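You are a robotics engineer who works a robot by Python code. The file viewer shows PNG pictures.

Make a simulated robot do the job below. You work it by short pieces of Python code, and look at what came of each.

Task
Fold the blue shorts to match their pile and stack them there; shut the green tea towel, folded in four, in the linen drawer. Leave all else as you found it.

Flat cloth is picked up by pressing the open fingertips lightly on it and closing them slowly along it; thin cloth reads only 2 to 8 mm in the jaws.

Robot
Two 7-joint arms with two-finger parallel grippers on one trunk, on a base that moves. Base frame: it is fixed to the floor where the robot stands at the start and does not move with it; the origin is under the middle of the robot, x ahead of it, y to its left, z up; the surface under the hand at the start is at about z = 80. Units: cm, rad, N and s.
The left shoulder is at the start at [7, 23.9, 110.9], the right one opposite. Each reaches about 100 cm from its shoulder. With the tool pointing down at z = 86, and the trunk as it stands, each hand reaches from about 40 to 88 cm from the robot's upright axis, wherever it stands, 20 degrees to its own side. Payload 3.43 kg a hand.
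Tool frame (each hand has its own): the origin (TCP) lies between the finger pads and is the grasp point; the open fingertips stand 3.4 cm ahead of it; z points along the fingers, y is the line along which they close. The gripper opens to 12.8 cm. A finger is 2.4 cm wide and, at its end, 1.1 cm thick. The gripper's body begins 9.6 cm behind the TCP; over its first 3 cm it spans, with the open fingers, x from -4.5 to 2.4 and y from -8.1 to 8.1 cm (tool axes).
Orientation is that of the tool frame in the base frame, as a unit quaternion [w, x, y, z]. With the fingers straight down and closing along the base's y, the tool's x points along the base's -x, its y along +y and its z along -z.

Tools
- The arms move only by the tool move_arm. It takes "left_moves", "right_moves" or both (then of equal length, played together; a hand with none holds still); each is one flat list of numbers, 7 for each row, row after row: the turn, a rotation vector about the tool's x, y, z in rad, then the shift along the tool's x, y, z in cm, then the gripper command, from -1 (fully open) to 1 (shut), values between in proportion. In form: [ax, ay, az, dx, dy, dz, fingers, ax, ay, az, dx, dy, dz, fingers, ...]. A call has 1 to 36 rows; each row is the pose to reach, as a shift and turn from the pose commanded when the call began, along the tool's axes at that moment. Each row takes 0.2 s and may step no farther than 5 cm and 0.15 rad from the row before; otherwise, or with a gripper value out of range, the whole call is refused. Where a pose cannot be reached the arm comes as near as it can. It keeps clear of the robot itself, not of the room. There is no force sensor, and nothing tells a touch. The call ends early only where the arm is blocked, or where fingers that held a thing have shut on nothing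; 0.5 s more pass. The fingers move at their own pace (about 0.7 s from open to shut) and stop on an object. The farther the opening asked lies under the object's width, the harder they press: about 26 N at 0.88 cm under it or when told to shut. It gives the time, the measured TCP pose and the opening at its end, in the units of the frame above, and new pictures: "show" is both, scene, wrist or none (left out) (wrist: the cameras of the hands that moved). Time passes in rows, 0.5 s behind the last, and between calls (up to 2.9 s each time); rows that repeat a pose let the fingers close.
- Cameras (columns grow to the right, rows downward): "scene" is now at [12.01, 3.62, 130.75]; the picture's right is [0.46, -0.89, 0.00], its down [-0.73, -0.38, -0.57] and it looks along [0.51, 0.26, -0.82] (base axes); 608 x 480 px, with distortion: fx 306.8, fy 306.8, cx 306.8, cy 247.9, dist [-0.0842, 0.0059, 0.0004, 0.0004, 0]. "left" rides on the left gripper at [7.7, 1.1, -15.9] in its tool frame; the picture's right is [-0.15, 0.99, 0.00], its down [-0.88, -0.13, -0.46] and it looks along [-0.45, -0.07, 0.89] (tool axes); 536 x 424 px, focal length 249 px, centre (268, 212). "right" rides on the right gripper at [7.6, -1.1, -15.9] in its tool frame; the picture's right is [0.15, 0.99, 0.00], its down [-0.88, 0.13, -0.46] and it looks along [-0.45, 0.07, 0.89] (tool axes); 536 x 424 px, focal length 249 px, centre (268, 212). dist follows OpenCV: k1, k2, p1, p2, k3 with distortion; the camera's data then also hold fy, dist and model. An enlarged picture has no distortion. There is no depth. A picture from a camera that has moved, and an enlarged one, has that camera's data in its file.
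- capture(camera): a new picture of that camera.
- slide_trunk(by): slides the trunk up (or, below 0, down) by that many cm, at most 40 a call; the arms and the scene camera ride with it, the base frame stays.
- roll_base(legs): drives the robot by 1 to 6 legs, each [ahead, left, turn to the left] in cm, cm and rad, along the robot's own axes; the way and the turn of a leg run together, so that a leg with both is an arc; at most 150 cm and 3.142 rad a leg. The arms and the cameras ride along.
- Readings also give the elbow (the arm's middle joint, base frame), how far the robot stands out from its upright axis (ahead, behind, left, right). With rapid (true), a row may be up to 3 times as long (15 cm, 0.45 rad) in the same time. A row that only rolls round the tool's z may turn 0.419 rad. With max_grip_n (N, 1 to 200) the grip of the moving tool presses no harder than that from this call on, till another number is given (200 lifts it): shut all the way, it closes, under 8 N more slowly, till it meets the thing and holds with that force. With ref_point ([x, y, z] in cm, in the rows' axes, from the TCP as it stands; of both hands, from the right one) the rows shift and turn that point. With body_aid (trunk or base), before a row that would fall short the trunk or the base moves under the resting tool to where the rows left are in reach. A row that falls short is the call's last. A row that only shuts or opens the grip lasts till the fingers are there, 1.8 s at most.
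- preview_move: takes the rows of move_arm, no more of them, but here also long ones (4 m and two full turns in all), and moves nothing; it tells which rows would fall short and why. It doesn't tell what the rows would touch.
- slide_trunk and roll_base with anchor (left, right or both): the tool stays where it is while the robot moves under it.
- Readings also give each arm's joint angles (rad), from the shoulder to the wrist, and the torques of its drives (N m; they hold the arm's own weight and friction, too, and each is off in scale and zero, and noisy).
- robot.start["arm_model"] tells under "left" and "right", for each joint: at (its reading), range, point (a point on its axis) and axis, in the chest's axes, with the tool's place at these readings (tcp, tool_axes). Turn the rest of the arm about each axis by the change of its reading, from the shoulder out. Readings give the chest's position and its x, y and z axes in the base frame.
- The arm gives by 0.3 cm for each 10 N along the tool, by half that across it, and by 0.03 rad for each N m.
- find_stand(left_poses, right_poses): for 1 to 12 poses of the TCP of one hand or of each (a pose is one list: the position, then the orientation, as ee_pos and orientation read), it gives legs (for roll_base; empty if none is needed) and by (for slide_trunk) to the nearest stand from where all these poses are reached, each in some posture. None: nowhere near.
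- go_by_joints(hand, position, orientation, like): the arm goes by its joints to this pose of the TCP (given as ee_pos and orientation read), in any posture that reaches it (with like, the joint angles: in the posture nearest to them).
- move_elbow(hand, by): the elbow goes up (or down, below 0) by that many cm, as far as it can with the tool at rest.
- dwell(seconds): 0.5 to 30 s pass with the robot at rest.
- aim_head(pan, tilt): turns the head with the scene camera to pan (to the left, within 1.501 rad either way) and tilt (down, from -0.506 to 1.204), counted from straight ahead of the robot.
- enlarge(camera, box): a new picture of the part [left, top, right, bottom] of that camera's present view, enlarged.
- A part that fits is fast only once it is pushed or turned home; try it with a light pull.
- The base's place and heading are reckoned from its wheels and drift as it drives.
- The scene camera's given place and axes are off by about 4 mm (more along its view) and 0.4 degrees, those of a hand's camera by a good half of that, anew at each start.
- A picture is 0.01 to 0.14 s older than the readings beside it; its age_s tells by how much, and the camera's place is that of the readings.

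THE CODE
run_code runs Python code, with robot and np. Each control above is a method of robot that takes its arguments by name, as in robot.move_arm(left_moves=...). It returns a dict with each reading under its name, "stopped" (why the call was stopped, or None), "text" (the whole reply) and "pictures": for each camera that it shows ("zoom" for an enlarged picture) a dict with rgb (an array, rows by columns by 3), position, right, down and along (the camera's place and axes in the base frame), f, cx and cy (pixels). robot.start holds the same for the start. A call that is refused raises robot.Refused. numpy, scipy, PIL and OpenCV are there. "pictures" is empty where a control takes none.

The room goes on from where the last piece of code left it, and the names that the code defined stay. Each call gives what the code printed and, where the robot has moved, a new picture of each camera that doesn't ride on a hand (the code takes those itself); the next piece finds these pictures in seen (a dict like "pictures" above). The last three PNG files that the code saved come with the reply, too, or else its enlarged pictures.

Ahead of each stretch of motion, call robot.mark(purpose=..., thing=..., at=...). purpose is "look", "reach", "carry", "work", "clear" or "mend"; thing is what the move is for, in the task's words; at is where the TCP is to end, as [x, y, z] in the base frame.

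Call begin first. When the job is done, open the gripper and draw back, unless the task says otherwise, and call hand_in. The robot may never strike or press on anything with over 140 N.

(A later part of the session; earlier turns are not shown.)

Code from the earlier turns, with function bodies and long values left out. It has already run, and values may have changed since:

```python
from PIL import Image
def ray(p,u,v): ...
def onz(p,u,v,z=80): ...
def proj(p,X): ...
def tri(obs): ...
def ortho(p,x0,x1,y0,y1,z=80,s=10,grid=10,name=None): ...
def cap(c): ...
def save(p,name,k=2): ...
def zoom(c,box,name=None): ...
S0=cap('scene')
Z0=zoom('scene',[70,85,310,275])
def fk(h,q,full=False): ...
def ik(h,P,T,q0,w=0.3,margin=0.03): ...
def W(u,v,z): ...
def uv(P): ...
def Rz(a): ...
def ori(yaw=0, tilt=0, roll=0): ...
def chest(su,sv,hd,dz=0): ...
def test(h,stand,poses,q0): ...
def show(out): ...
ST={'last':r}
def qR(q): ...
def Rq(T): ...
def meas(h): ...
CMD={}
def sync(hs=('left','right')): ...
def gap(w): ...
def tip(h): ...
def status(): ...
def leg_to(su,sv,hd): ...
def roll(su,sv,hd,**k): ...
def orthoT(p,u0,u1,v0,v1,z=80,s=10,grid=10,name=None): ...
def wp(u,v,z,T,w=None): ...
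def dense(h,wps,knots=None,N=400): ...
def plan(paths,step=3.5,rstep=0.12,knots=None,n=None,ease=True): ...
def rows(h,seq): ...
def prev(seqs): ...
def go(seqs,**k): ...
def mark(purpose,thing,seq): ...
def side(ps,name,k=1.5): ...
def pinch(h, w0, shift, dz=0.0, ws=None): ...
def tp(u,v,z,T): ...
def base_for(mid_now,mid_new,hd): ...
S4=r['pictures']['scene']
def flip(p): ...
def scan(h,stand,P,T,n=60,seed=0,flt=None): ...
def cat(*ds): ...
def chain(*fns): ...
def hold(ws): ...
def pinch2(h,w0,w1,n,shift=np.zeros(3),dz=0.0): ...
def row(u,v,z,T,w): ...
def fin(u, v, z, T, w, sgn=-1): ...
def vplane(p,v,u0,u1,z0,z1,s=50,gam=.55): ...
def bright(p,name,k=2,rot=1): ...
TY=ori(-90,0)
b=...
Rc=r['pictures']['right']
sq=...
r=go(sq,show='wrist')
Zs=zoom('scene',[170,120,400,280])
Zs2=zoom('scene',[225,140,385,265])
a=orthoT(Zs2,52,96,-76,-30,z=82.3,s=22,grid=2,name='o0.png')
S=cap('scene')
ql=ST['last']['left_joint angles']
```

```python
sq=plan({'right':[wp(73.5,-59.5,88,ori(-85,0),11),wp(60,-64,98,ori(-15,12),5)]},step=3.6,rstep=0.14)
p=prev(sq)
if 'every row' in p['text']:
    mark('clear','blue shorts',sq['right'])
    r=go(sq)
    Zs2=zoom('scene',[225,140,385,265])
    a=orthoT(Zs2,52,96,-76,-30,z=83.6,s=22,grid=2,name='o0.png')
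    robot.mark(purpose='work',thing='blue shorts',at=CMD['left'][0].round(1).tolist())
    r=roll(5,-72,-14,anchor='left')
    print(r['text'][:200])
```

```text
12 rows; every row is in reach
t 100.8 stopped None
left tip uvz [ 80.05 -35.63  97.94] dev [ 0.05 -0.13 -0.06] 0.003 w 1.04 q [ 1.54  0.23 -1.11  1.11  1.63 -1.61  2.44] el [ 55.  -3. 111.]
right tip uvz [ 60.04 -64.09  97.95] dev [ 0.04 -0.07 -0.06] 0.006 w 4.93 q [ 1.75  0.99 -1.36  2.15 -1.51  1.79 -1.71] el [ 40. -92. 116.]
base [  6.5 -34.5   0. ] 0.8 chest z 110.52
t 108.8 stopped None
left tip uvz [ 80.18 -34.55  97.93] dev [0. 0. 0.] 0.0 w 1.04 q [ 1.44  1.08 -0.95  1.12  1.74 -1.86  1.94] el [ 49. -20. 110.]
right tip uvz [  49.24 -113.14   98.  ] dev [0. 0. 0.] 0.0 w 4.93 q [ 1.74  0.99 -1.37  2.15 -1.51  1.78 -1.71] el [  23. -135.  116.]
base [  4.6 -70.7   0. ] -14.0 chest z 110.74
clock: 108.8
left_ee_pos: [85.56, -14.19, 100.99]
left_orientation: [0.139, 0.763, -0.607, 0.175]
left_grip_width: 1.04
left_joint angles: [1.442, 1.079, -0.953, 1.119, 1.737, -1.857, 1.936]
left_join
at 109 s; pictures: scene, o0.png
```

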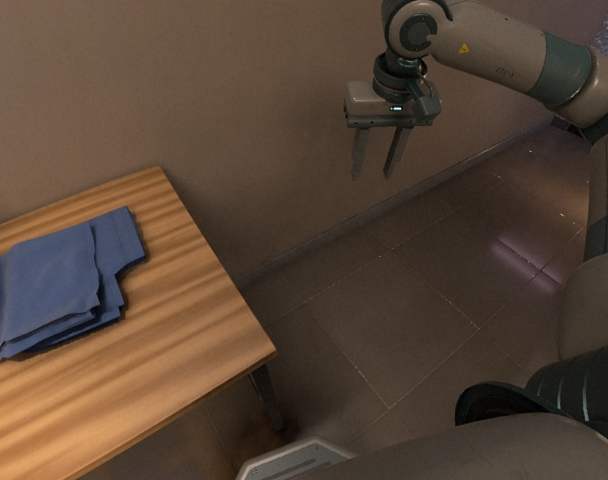

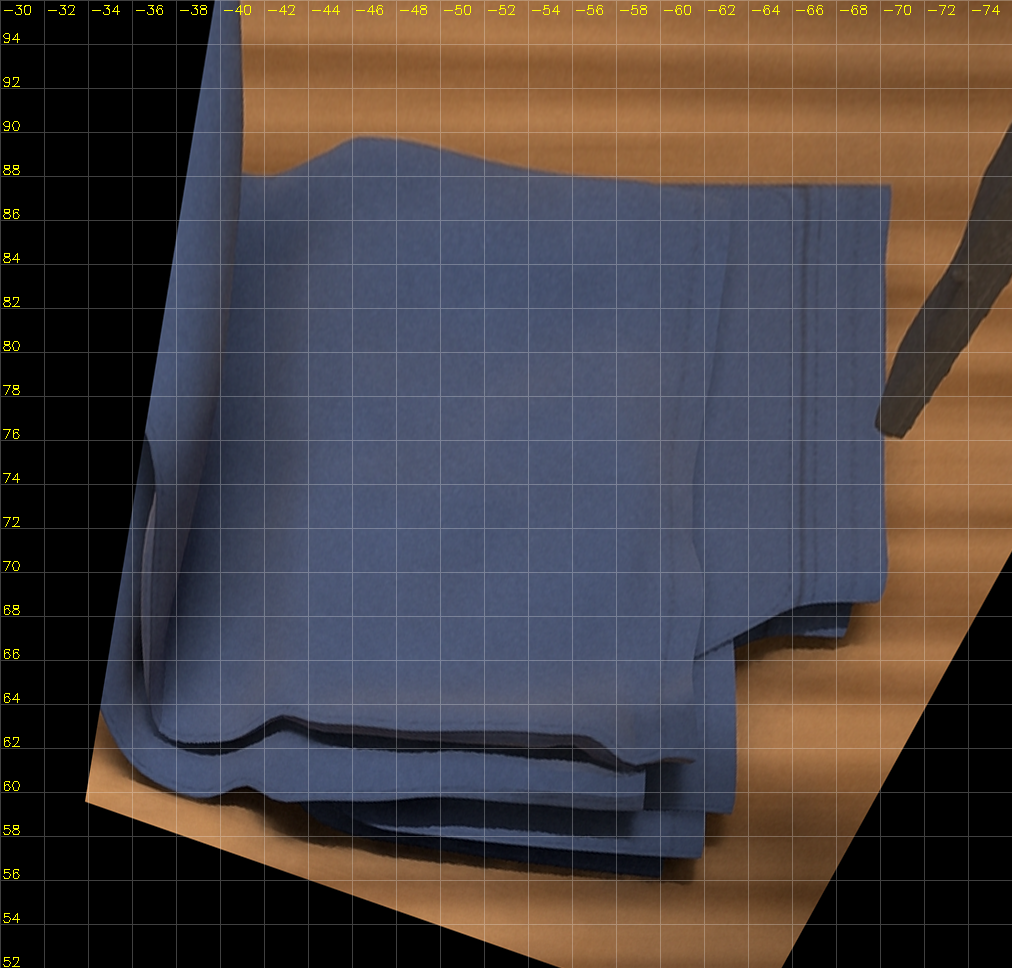

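```python
robot.mark(purpose='look',thing='blue shorts',at=CMD['left'][0].round(1).tolist())
r=robot.aim_head(pan=0.42,tilt=0.8);ST['last']=r
S=r['pictures']['scene']
c=proj(S,W(75,-52,86));print(c)
Zs=zoom('scene',[int(c[0]-110),int(c[1]-85),int(c[0]+110),int(c[1]+85)]);save(Zs,'z.png')
a=orthoT(Zs,52,96,-76,-30,z=82.3,s=22,grid=2,name='o0.png')
```

```text
[271.24328416 204.54226835]
at 110 s; pictures: scene, z.png, o0.png
```

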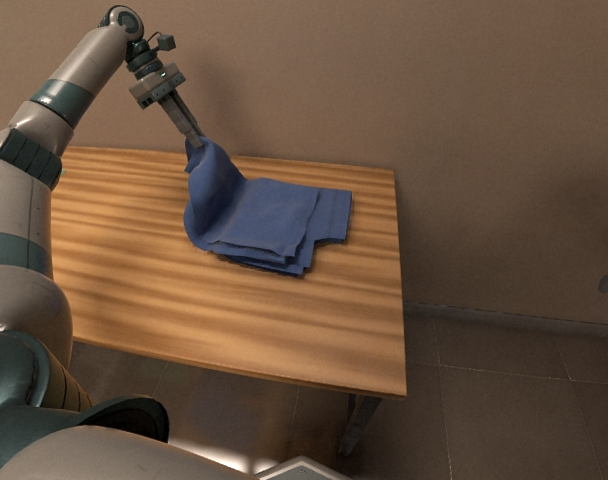

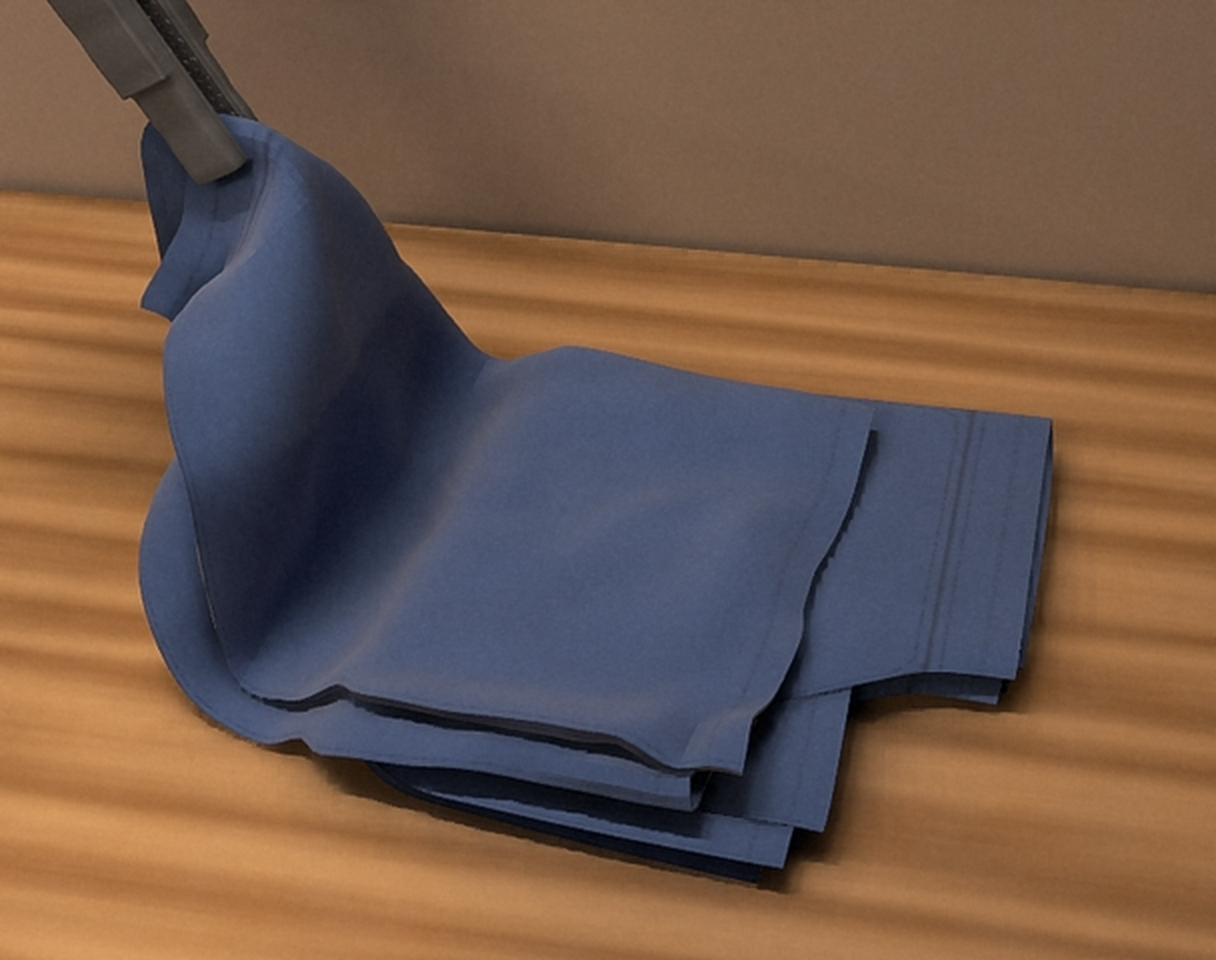

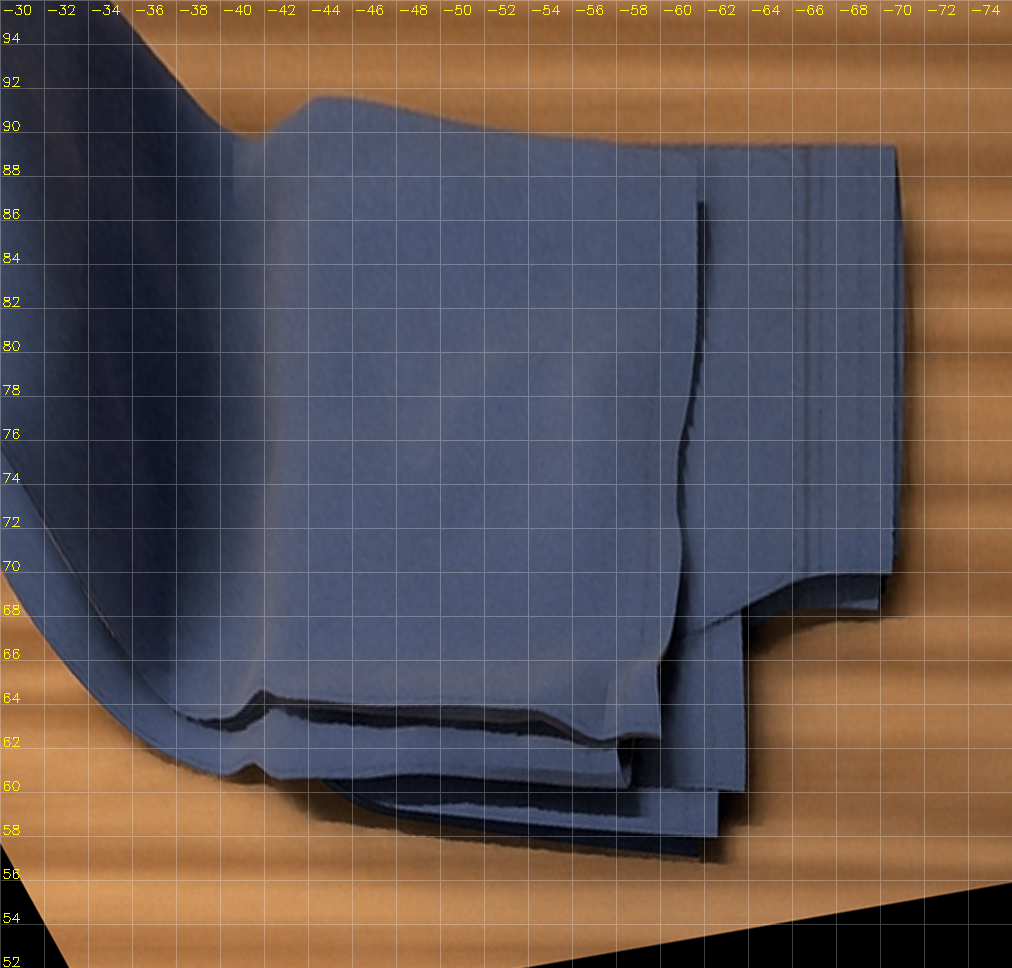

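```python
TE=ori(86,58)
sq=plan({'left':[wp(80,-41.5,104,ori(90,5)),wp(80,-49,100,ori(88,35)),wp(80,-59,90,TE)]},step=2.6,rstep=0.11)
p=prev(sq)
if 'every row' in p['text']:
    mark('work','blue shorts',sq['left'])
    r=go(sq,show='wrist')
    save(flip(r['pictures']['left']),'w.png')
    Zs=zoom('scene',[180,130,400,300]);save(Zs,'z.png')
```

```text
18 rows; every row is in reach
t 114.4 stopped None
left tip uvz [ 79.9  -59.17  90.12] dev [-0.12 -0.18  0.11] 0.007 w 1.01 q [ 1.79  0.13 -2.25  1.12  1.53 -1.97  2.55] el [ 59. -57. 118.]
right tip uvz [  49.2  -113.32   97.94] dev [-0.04 -0.19 -0.06] 0.0 w 4.93 q [ 1.74  0.99 -1.37  2.15 -1.51  1.78 -1.71] el [  23. -135.  116.]
base [  4.6 -70.7   0. ] -14.0 chest z 110.77
at 115 s; pictures: scene, w.png, z.png
```

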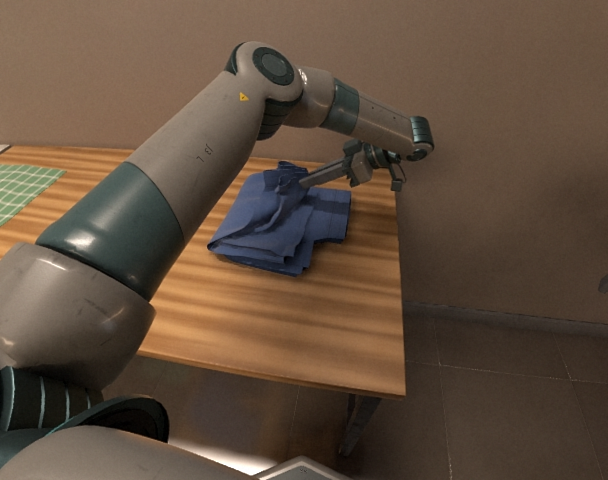

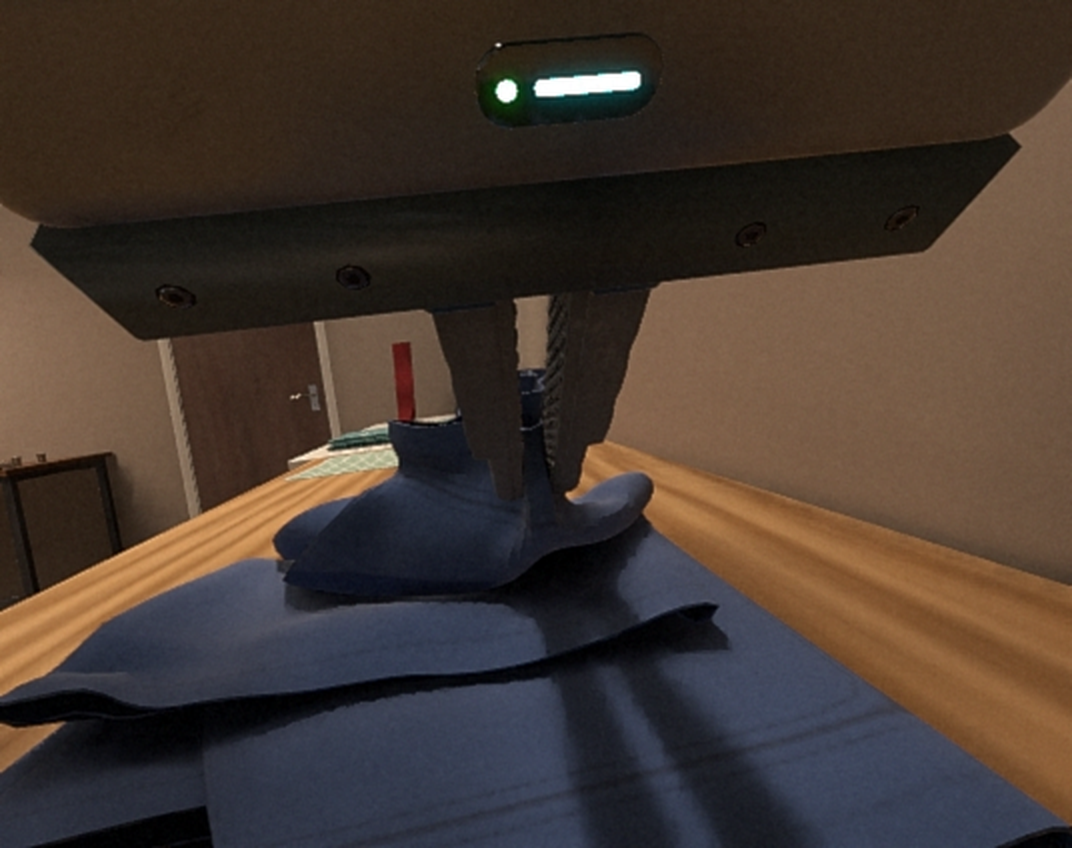

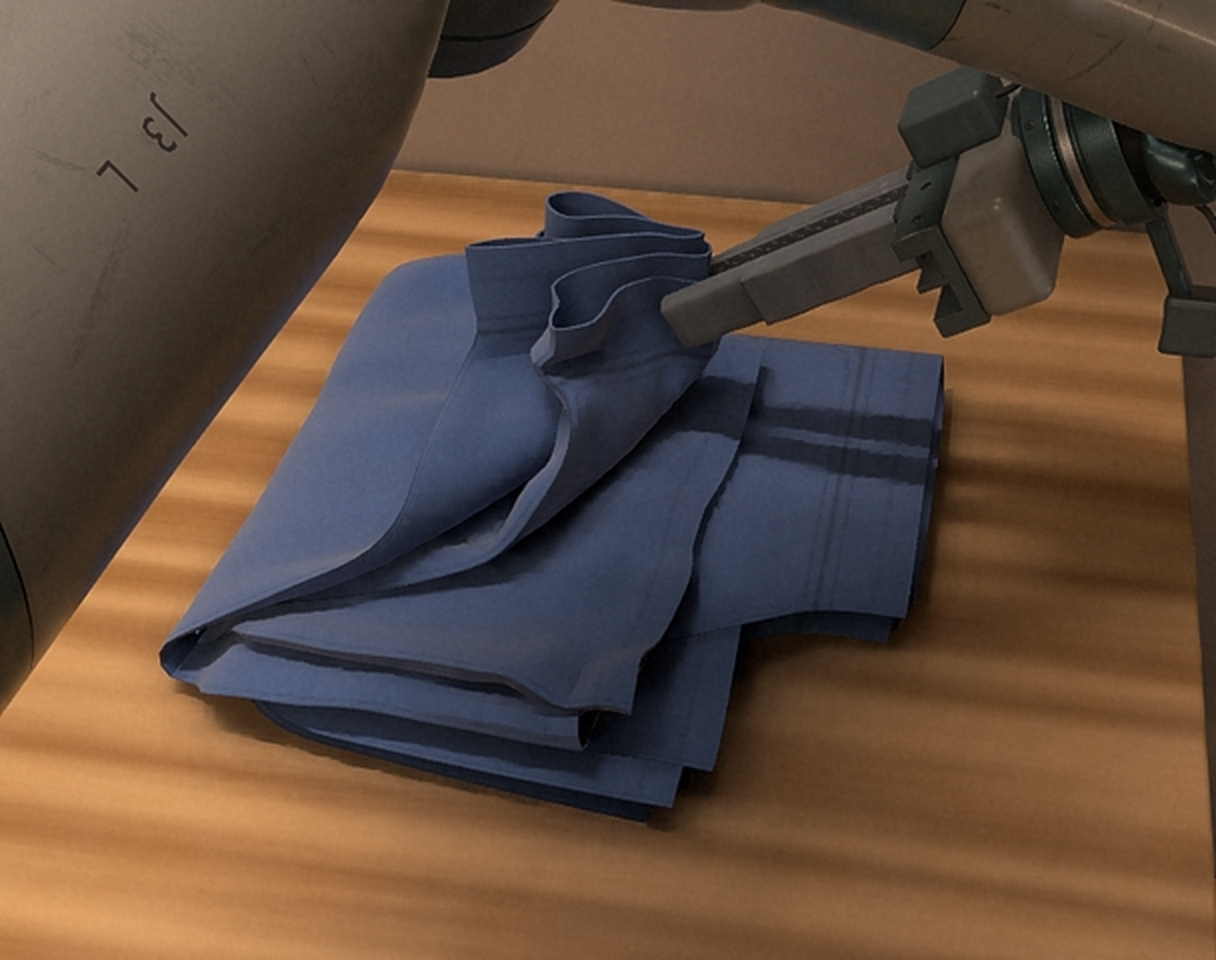

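```python
a=orthoT(Zs,52,96,-76,-30,z=84,s=22,grid=2,name='o0.png')
for px in [(162,660),(395,268),(467,246),(553,325),(547,200),(712,245),(205,640)]:
    print(px,[uv(onz(Zs,px[0]/2,px[1]/2,z)).round(1) for z in (84,86,92,94)])
```

```text
(162, 660) [array([ 60.6, -41.2,  84. ]), array([ 58.8, -42.5,  86. ]), array([ 53.5, -46.2,  92. ]), array([ 51.8, -47.4,  94. ])]
(395, 268) [array([ 89.8, -41.9,  84. ]), array([ 86.8, -43.1,  86. ]), array([ 77.9, -46.7,  92. ]), array([ 74.9, -47.9,  94. ])]
(467, 246) [array([ 92.5, -45. ,  84. ]), array([ 89.4, -46.1,  86. ]), array([ 80.1, -49.4,  92. ]), array([ 77. , -50.4,  94. ])]
(553, 325) [array([ 86.2, -51.3,  84. ]), array([ 83.3, -52.1,  86. ]), array([ 74.8, -54.6,  92. ]), array([ 72. , -55.4,  94. ])]
(547, 200) [array([ 97.8, -48.1,  84. ]), array([ 94.5, -49.1,  86. ]), array([ 84.5, -51.9,  92. ]), array([ 81.2, -52.9,  94. ])]
(712, 245) [array([ 94.8, -57.9,  84. ]), array([ 91.6, -58.4,  86. ]), array([ 82.1, -60.1,  92. ]), array([ 78.9, -60.6,  94. ])]
(205, 640) [array([ 62. , -42.5,  84. ]), array([ 60.1, -43.7,  86. ]), array([ 54.7, -47.3,  92. ]), array([ 52.9, -48.4,  94. ])]
at 115 s; pictures: o0.png
```

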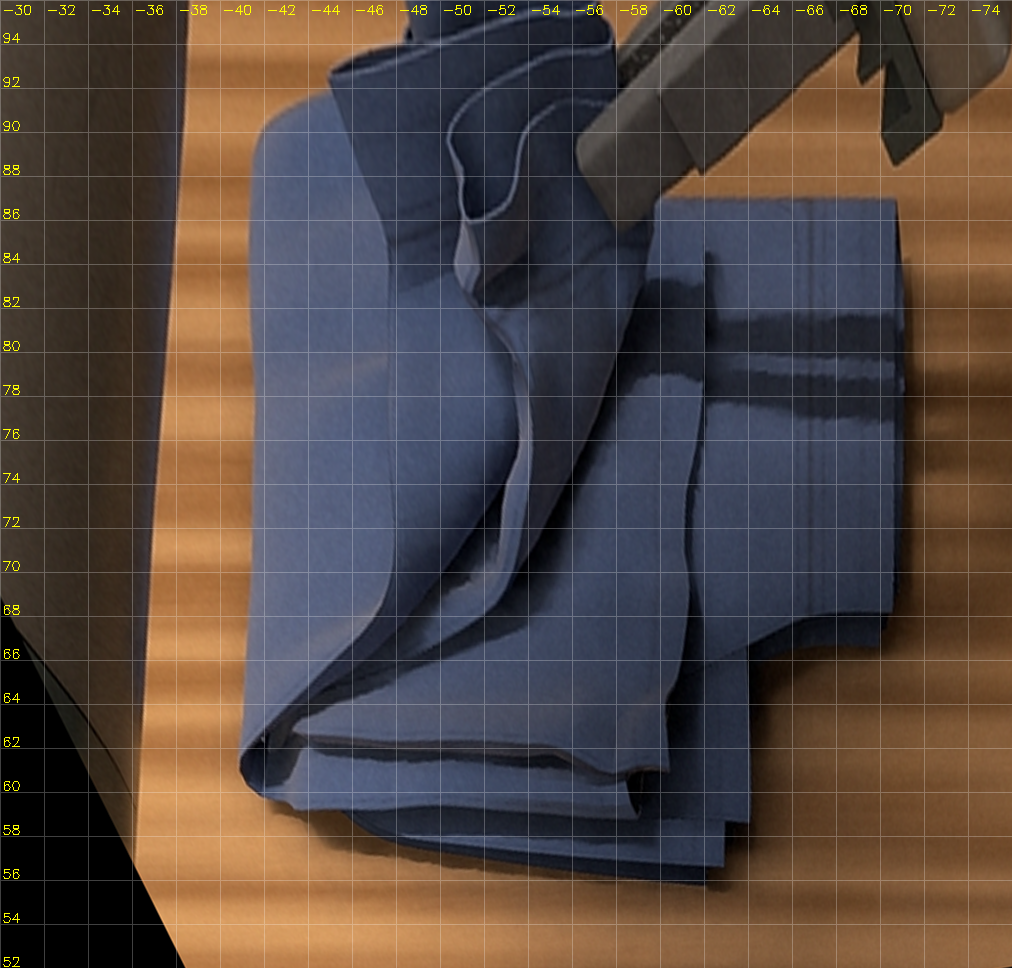

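```python
for tl,yw in [(66,84),(72,80),(78,78),(80,70)]:
    sq=plan({'left':[wp(80,-64,88.3,ori(yw,tl))]},step=1.3,rstep=0.07)
    print(tl,yw,end=' ');p=prev(sq)
    show(test('left',(4.6,-70.7,-14,0),[sq['left'][-1][:2]],ST['last']['left_joint angles']))
```

```text
66 84 6 rows; every row is in reach
[ 1.67 -0.1  -2.4   0.79  1.53 -1.98  2.4 ] 0.0 0.0 [ 56. -66. 113.]
72 80 7 rows; every row is in reach
[ 1.66 -0.13 -2.47  0.84  1.5  -1.98  2.41] 0.0 0.0 [ 56. -67. 112.]
78 78 7 rows; every row is in reach
[ 1.65 -0.15 -2.54  0.86  1.47 -1.98  2.41] 0.2 0.021 [ 56. -68. 112.]
80 70 9 rows; every row is in reach
[ 1.68 -0.11 -2.5   1.05  1.36 -1.98  2.48] 0.0 0.0 [ 56. -66. 113.]
at 115 s; pictures: scene
```

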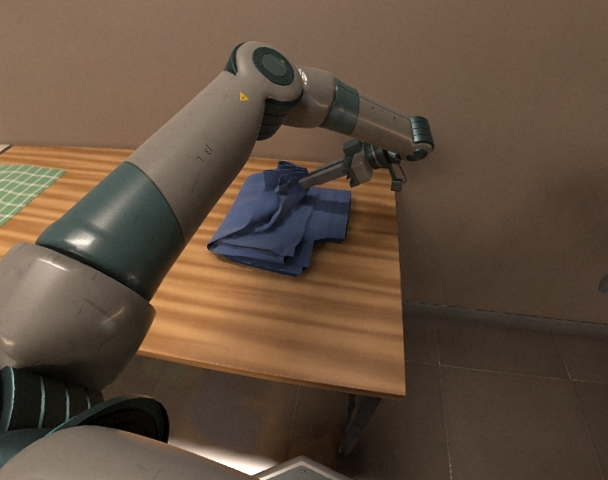

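```python
TE2=ori(83,74)
a,b,c=chain(lambda:plan({'left':[wp(79.7,-64.3,88.2,TE2)]},step=1.4,rstep=0.07),
 lambda:hold({'left':7}),
 lambda:plan({'left':[wp(79.5,-69.5,89.5,ori(83,58),7),wp(77,-73,97,ori(80,28),5)]},step=3.0,rstep=0.13))
sq=cat(a,b,c);p=prev(sq)
if 'every row' in p['text']:
    mark('work','blue shorts',a['left'])
    r=go(sq,show='wrist')
    Lc=r['pictures']['left'];save(flip(Lc),'w.png')
    Zs=zoom('scene',[180,130,400,300]);save(Zs,'z.png')
    a=orthoT(Zs,52,96,-76,-30,z=84,s=22,grid=2,name='o0.png')
```

```text
16 rows; every row is in reach
t 119.5 stopped None
left tip uvz [ 76.87 -73.07  97.04] dev [-0.14 -0.08  0.04] 0.006 w 5.15 q [ 1.96  0.14 -2.03  1.16  1.8  -1.78  2.52] el [ 57. -56. 126.]
right tip uvz [  49.19 -113.31   97.95] dev [-0.05 -0.17 -0.05] 0.0 w 4.93 q [ 1.74  0.99 -1.37  2.15 -1.51  1.78 -1.71] el [  23. -135.  116.]
base [  4.6 -70.7   0. ] -14.0 chest z 110.74
at 120 s; pictures: scene, w.png, z.png, o0.png
```

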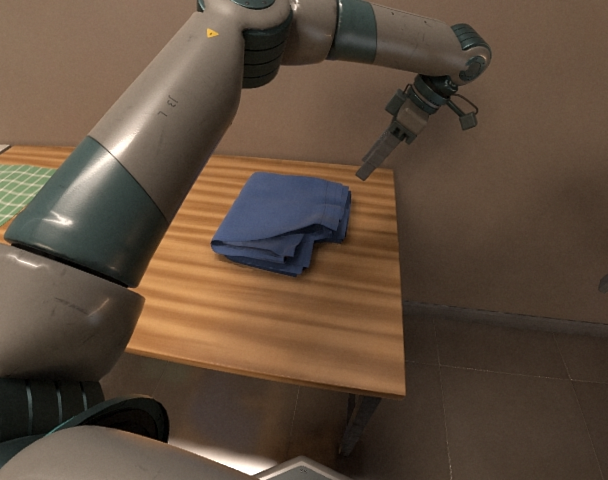

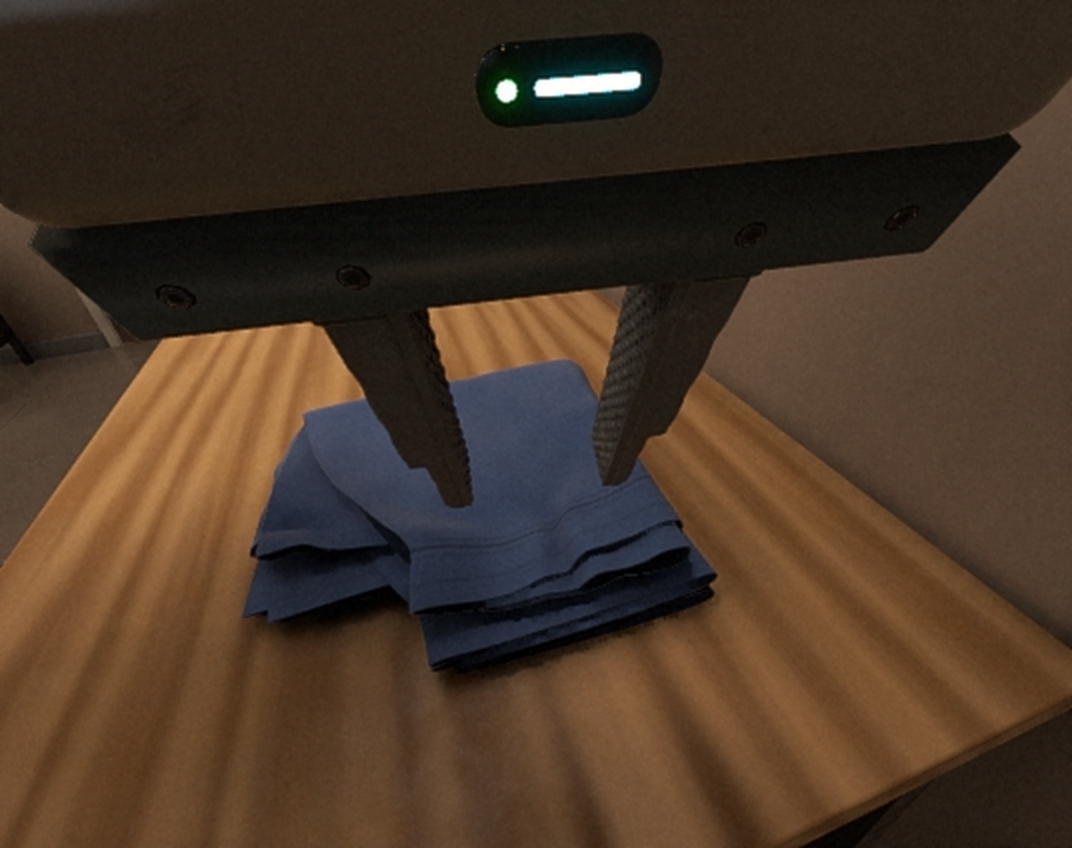

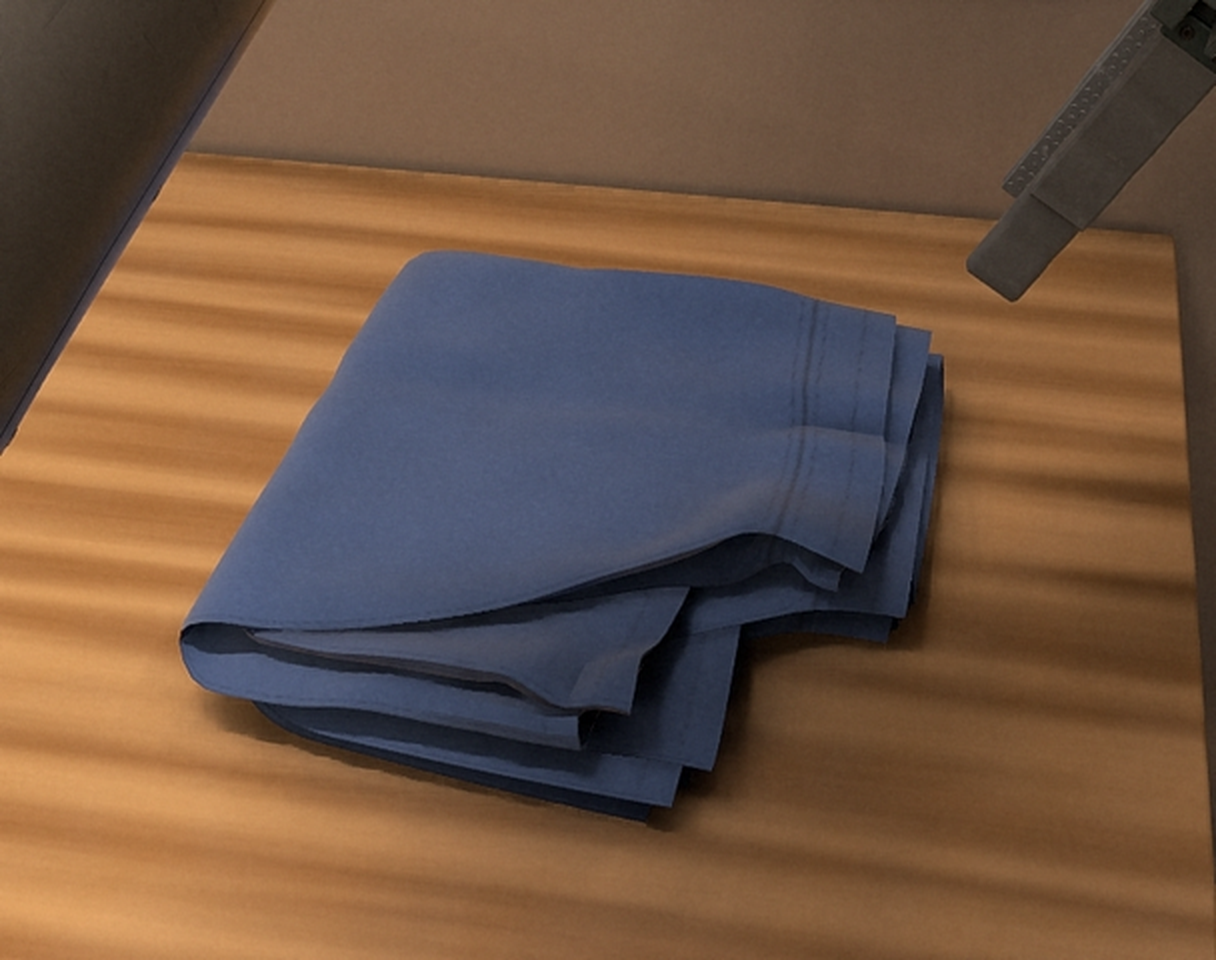

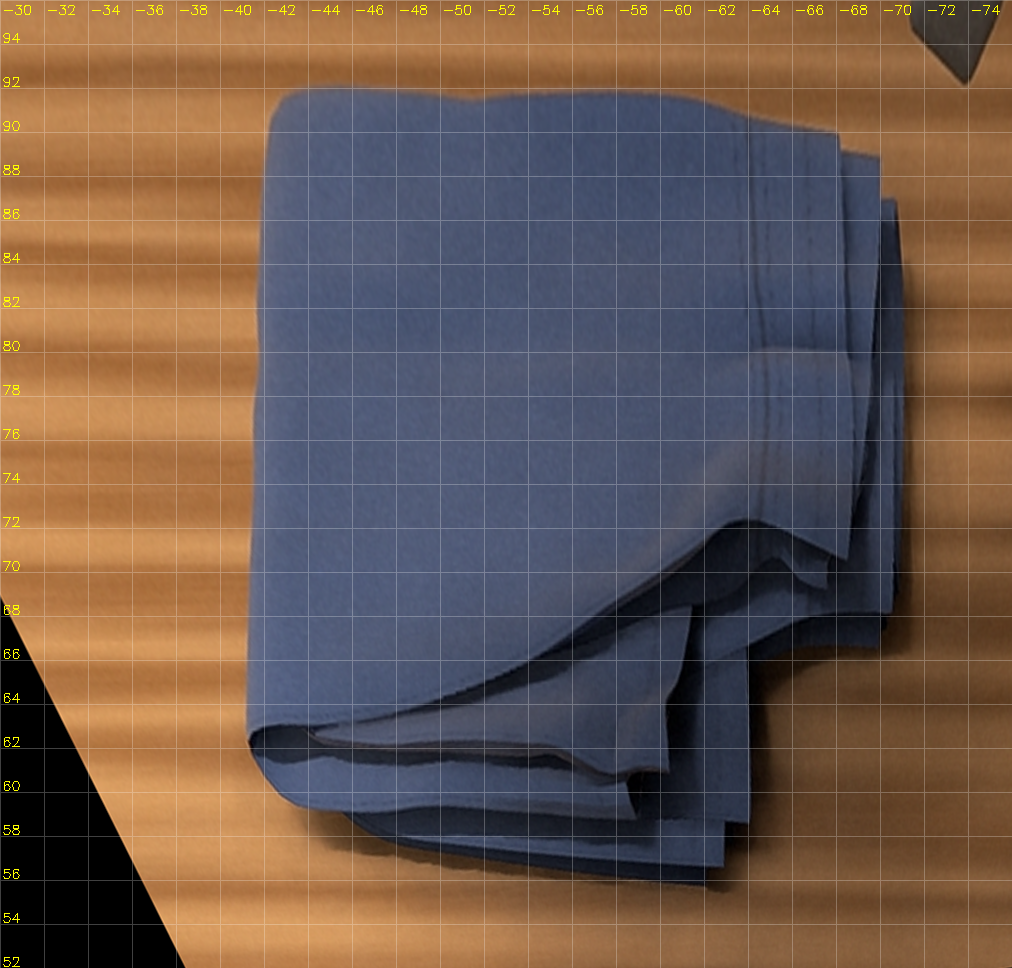

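```python
def fl(px): return ((1072-px[0])/2,(848-px[1])/2)
for nm,a,b in [('waist near',(868,572),(412,612)),('waist far',(895,316),(679,520)),('fold near',(185,628),(304,413)),('hem',(632,712),(250,553))]:
    X,e=tri([(Zs,a[0]/2,a[1]/2),(Lc,*fl(b))]);print(nm,uv(X).round(1),e)
print('legs',[uv(onz(S4,*px,0)).round(1) for px in [(123,445),(99,476)]])
print('white table',[uv(onz(S0,*px,80)).round(1) for px in [(170,102),(54,222),(20,180)]])
ST['stack']=Zs
a=orthoT(Z0,34,100,16,70,z=80.1,s=14,grid=2,name='o0.png')
a=orthoT(S4,0,100,0,100,z=80.1,s=9,grid=10,name='o1.png')
```

```text
waist near [ 69.7 -68.8  84.9] [0.05, 0.05]
waist far [ 87.8 -68.2  85.4] [0.0, 0.0]
fold near [ 61.8 -41.9  84.6] [0.04, 0.04]
hem [ 59.8 -60.8  85.4] [0.06, 0.06]
legs [array([40.6, 60.5,  0. ]), array([32.4, 69.8,  0. ])]
white table [array([91.4, 66.1, 80. ]), array([39.6, 67.7, 80. ]), array([49.5, 89. , 80. ])]
at 120 s; pictures: o0.png, o1.png
```

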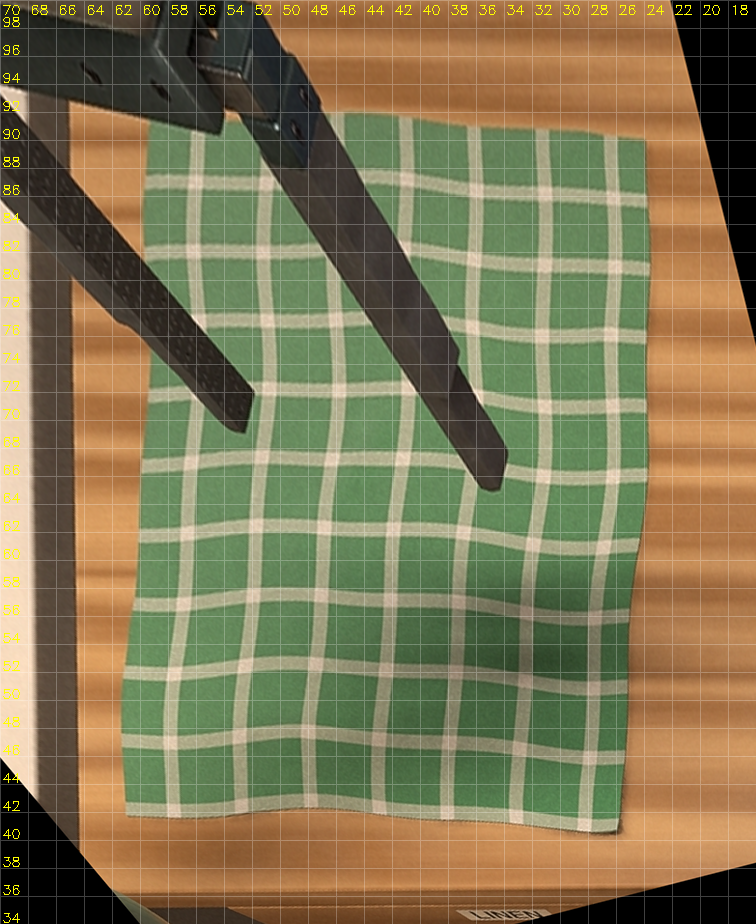

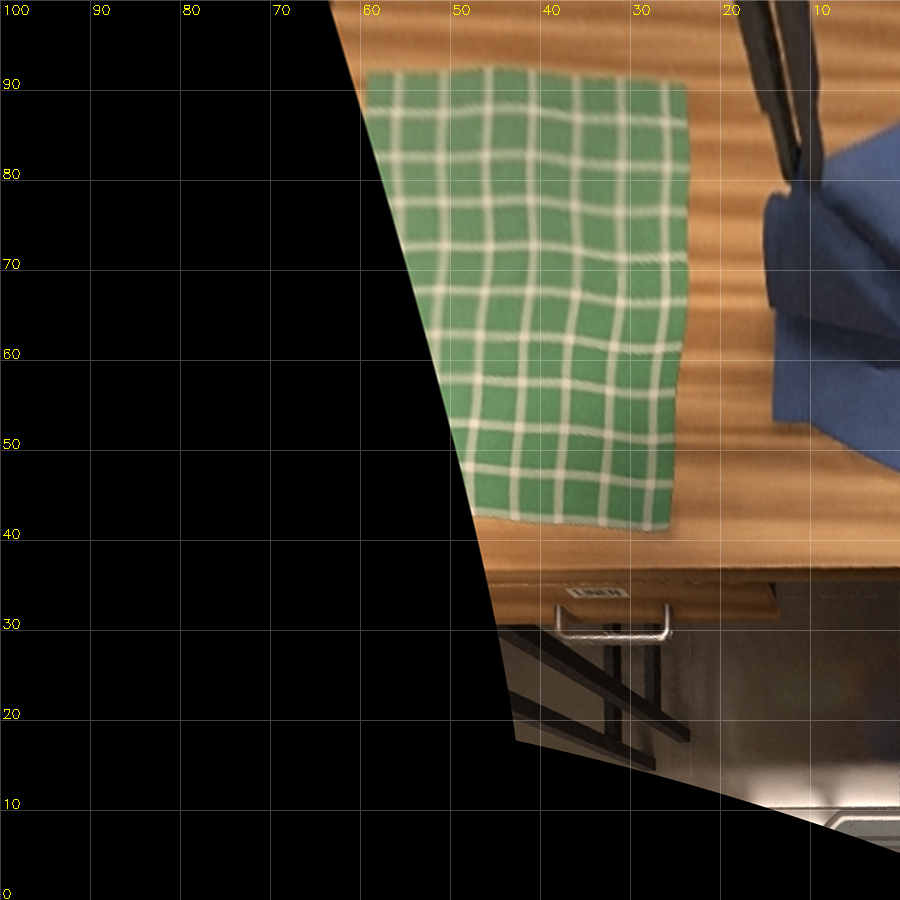

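```python
robot.mark(purpose='reach',thing='green tea towel',at=W(59,57,100).round(1).tolist())
r=roll(-12,42.5,0)
robot.mark(purpose='look',thing='green tea towel',at=CMD['left'][0].round(1).tolist())
r=robot.aim_head(pan=0.0,tilt=0.9);ST['last']=r
S6=r['pictures']['scene'];save(S6,'s.png')
a=orthoT(S6,20,100,5,85,z=80.1,s=12,grid=5,name='o0.png')
```

```text
t 125.5 stopped None
left tip uvz [59.79 55.93 97.08] dev [0. 0. 0.] 0.0 w 5.15 q [ 1.96  0.14 -2.03  1.16  1.8  -1.78  2.52] el [ 37.  68. 126.]
right tip uvz [42.18 10.32 97.9 ] dev [0. 0. 0.] 0.0 w 4.93 q [ 1.74  0.99 -1.37  2.15 -1.51  1.78 -1.71] el [ 21. -17. 116.]
base [-10.5  41.3   0. ] -0.9 chest z 110.74
at 127 s; pictures: scene, s.png, o0.png
```

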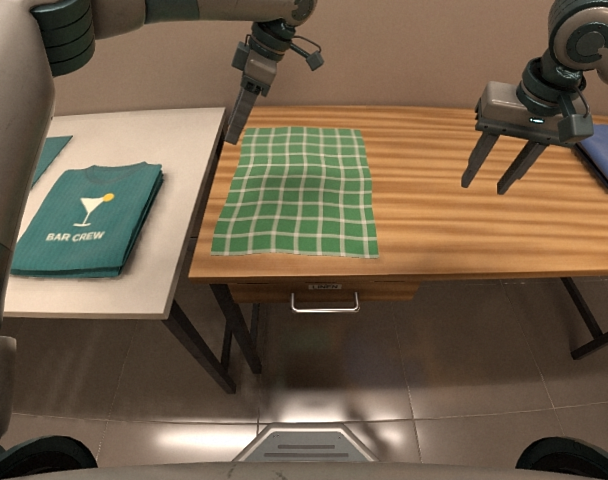

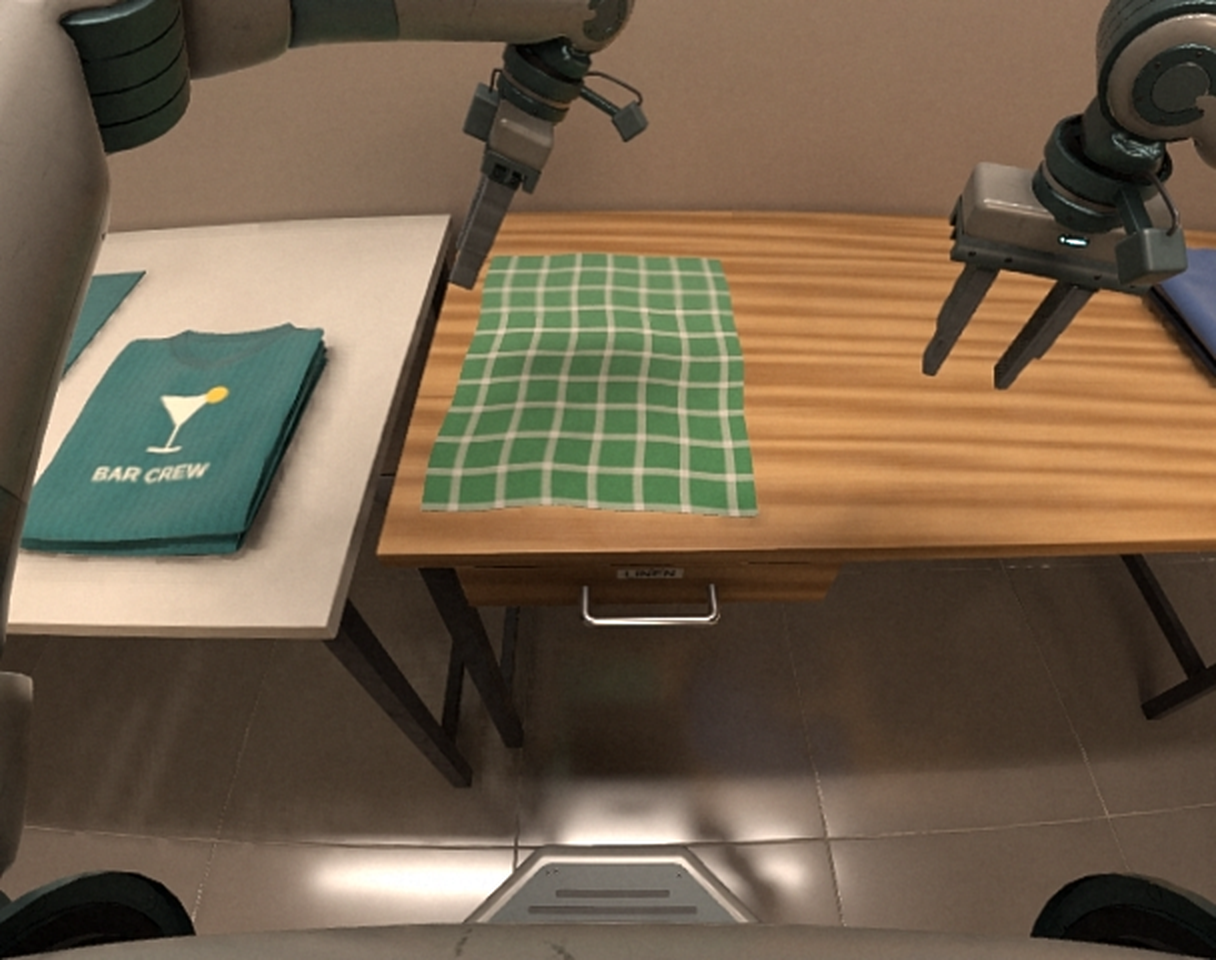

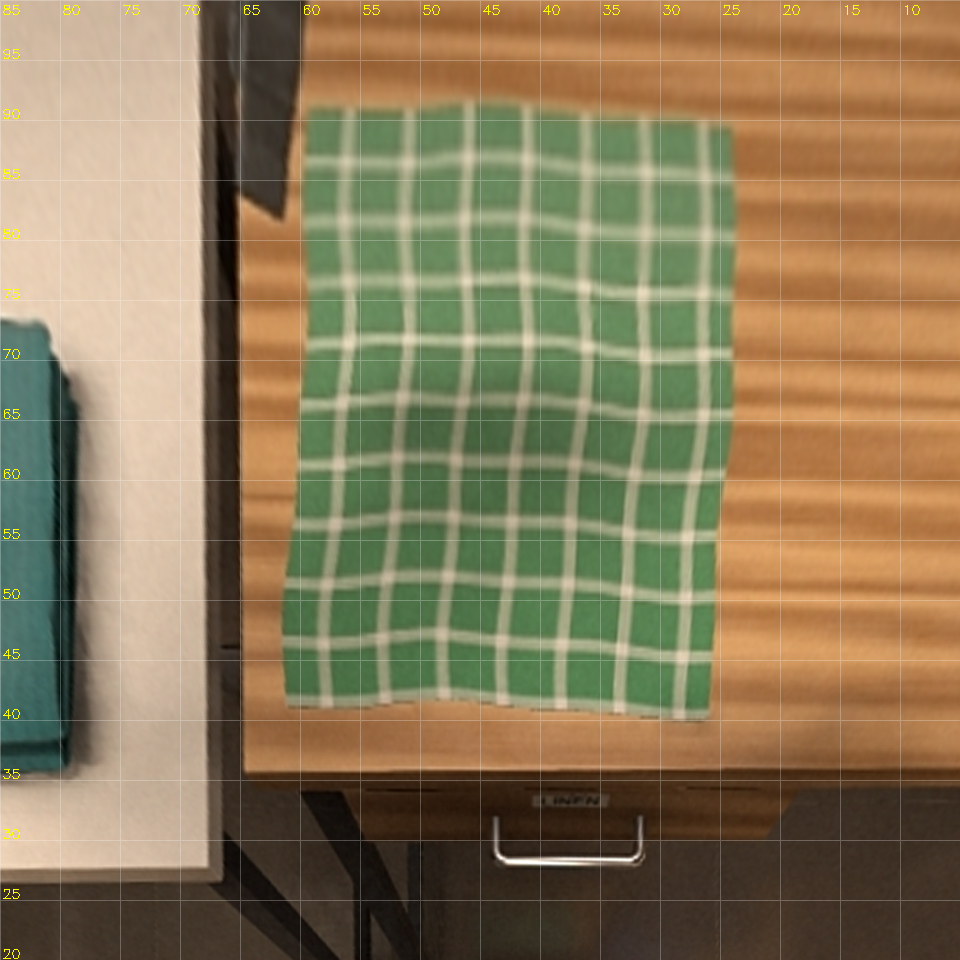

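```python
TLt=ori(90,-4);TRt=ori(-90,-4)
sq=plan({'left':[wp(64.5,58,89,ori(90,4),4.6),wp(66.1,58.4,83,TLt,4.6)],'right':[wp(59,22,91,ori(-70,0),4.6),wp(64.9,25.7,83,TRt,4.6)]},step=3.6,rstep=0.14)
p=prev(sq)
if 'every row' in p['text']:
    mark('reach','green tea towel',sq['left'])
    r=go(sq,show='wrist')
    L1=r['pictures']['left'];R1=r['pictures']['right']
    side([flip(L1),flip(R1)],'w.png')
    a=orthoT(L1,38,94,42,66,z=80.1,s=16,grid=2);b=orthoT(R1,38,94,18,42,z=80.1,s=16,grid=2)
    Image.fromarray(np.hstack([a,b])).save('o0.png')
```

```text
12 rows; every row is in reach
t 130.6 stopped None
left tip uvz [66.07 58.38 83.06] dev [-0.02 -0.02  0.06] 0.003 w 4.54 q [ 1.7   0.4  -1.86  1.09  1.84 -1.37  2.23] el [ 37.  79. 115.]
right tip uvz [64.93 25.79 83.09] dev [0.04 0.11 0.09] 0.007 w 4.64 q [ 1.51  0.37 -1.45  1.11 -1.62  1.59 -0.85] el [ 37.   4. 109.]
base [-10.5  41.3   0. ] -0.9 chest z 110.82
at 131 s; pictures: scene, w.png, o0.png
```

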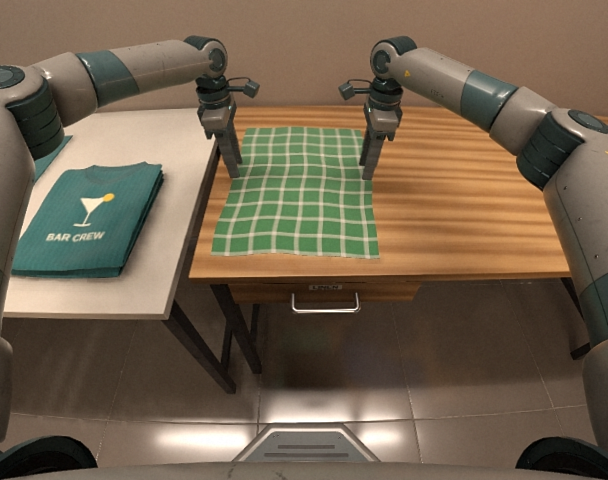

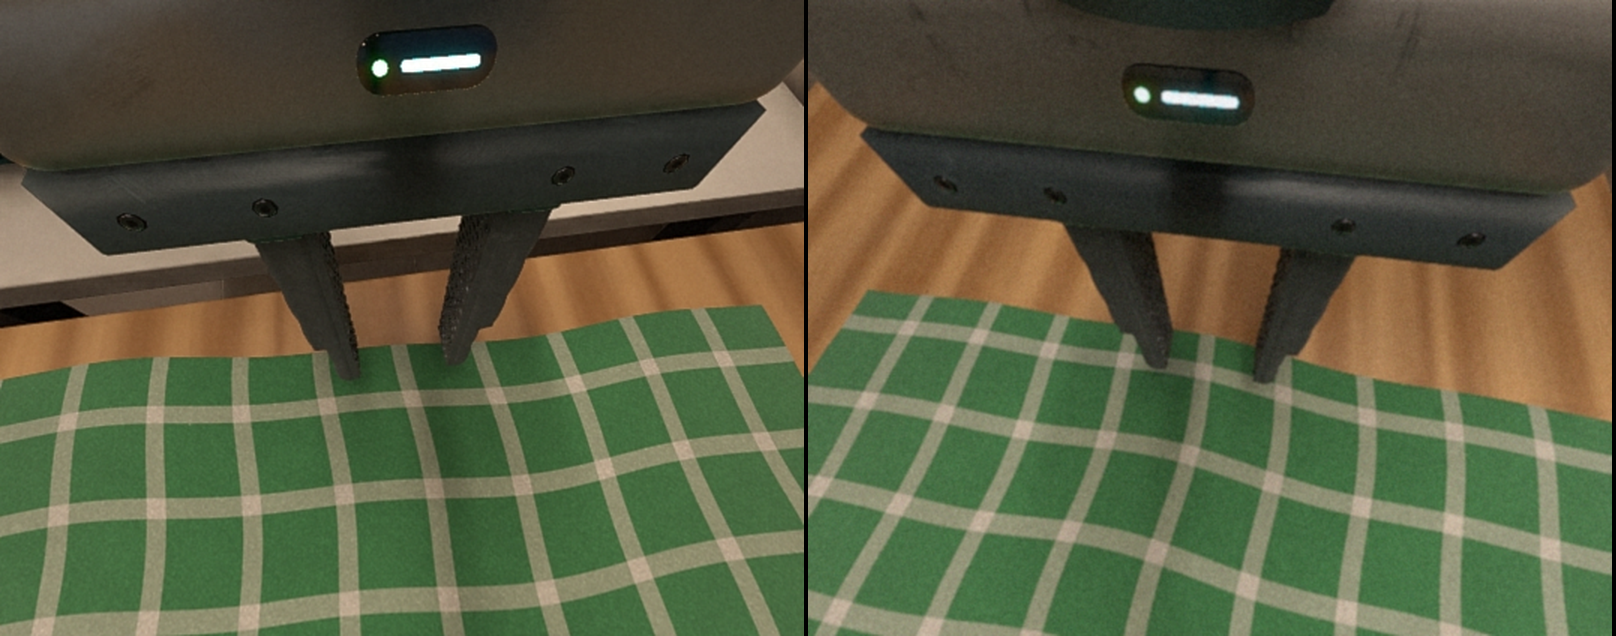

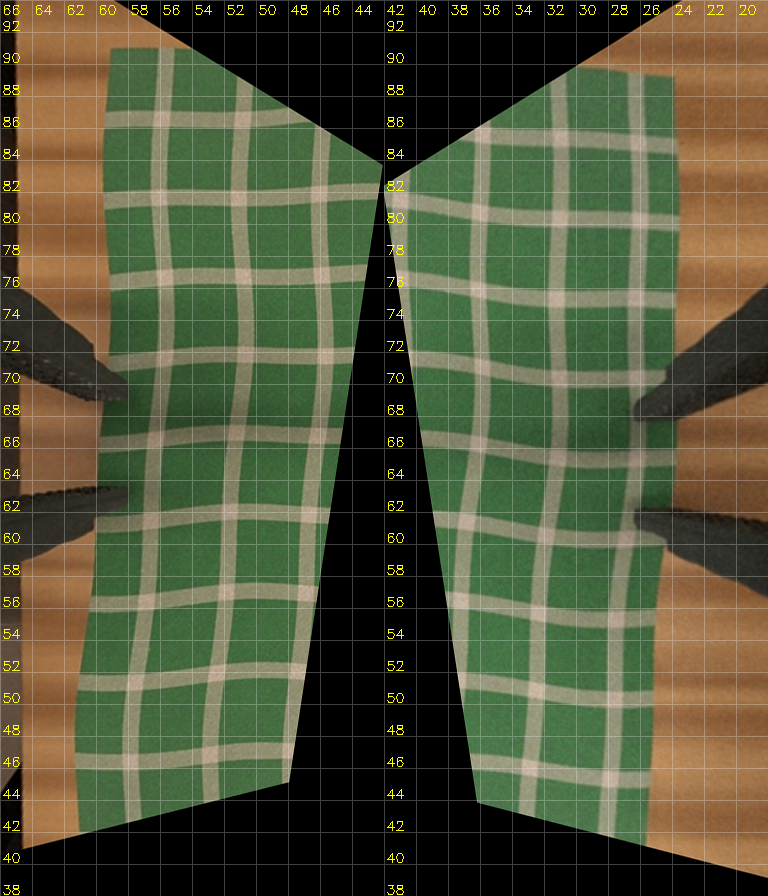

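```python
def pinch3(h,w0,n=6,w1=1.3,shift=np.zeros(3)):
    return pinch2(h,w0,w1,n,shift)
a,b=chain(lambda:plan({'left':[wp(65.9,58.2,79.8,TLt)],'right':[wp(64.85,25.6,79.8,TRt)]},step=0.9),
 lambda:{h:pinch3(h,4.6) for h in ('left','right')})
sq=cat(a,b)
mark('work','green tea towel',sq['left'])
r=go(sq,show='wrist')
side([flip(r['pictures']['left']),flip(r['pictures']['right'])],'w.png')
zoom('scene',[190,100,410,280],'z.png');
```

```text
t 139.2 stopped None
left tip uvz [65.88 58.12 80.23] dev [-0.02 -0.08  0.43] 0.003 w 0.32 q [ 1.65  0.39 -1.86  1.08  1.81 -1.33  2.24] el [ 38.  78. 113.]
right tip uvz [64.85 25.78 80.27] dev [-0.02  0.19  0.47] 0.008 w 0.36 q [ 1.47  0.38 -1.46  1.11 -1.64  1.54 -0.86] el [ 37.   4. 107.]
base [-10.5  41.3   0. ] -0.9 chest z 110.83
at 139 s; pictures: scene, w.png, z.png
```

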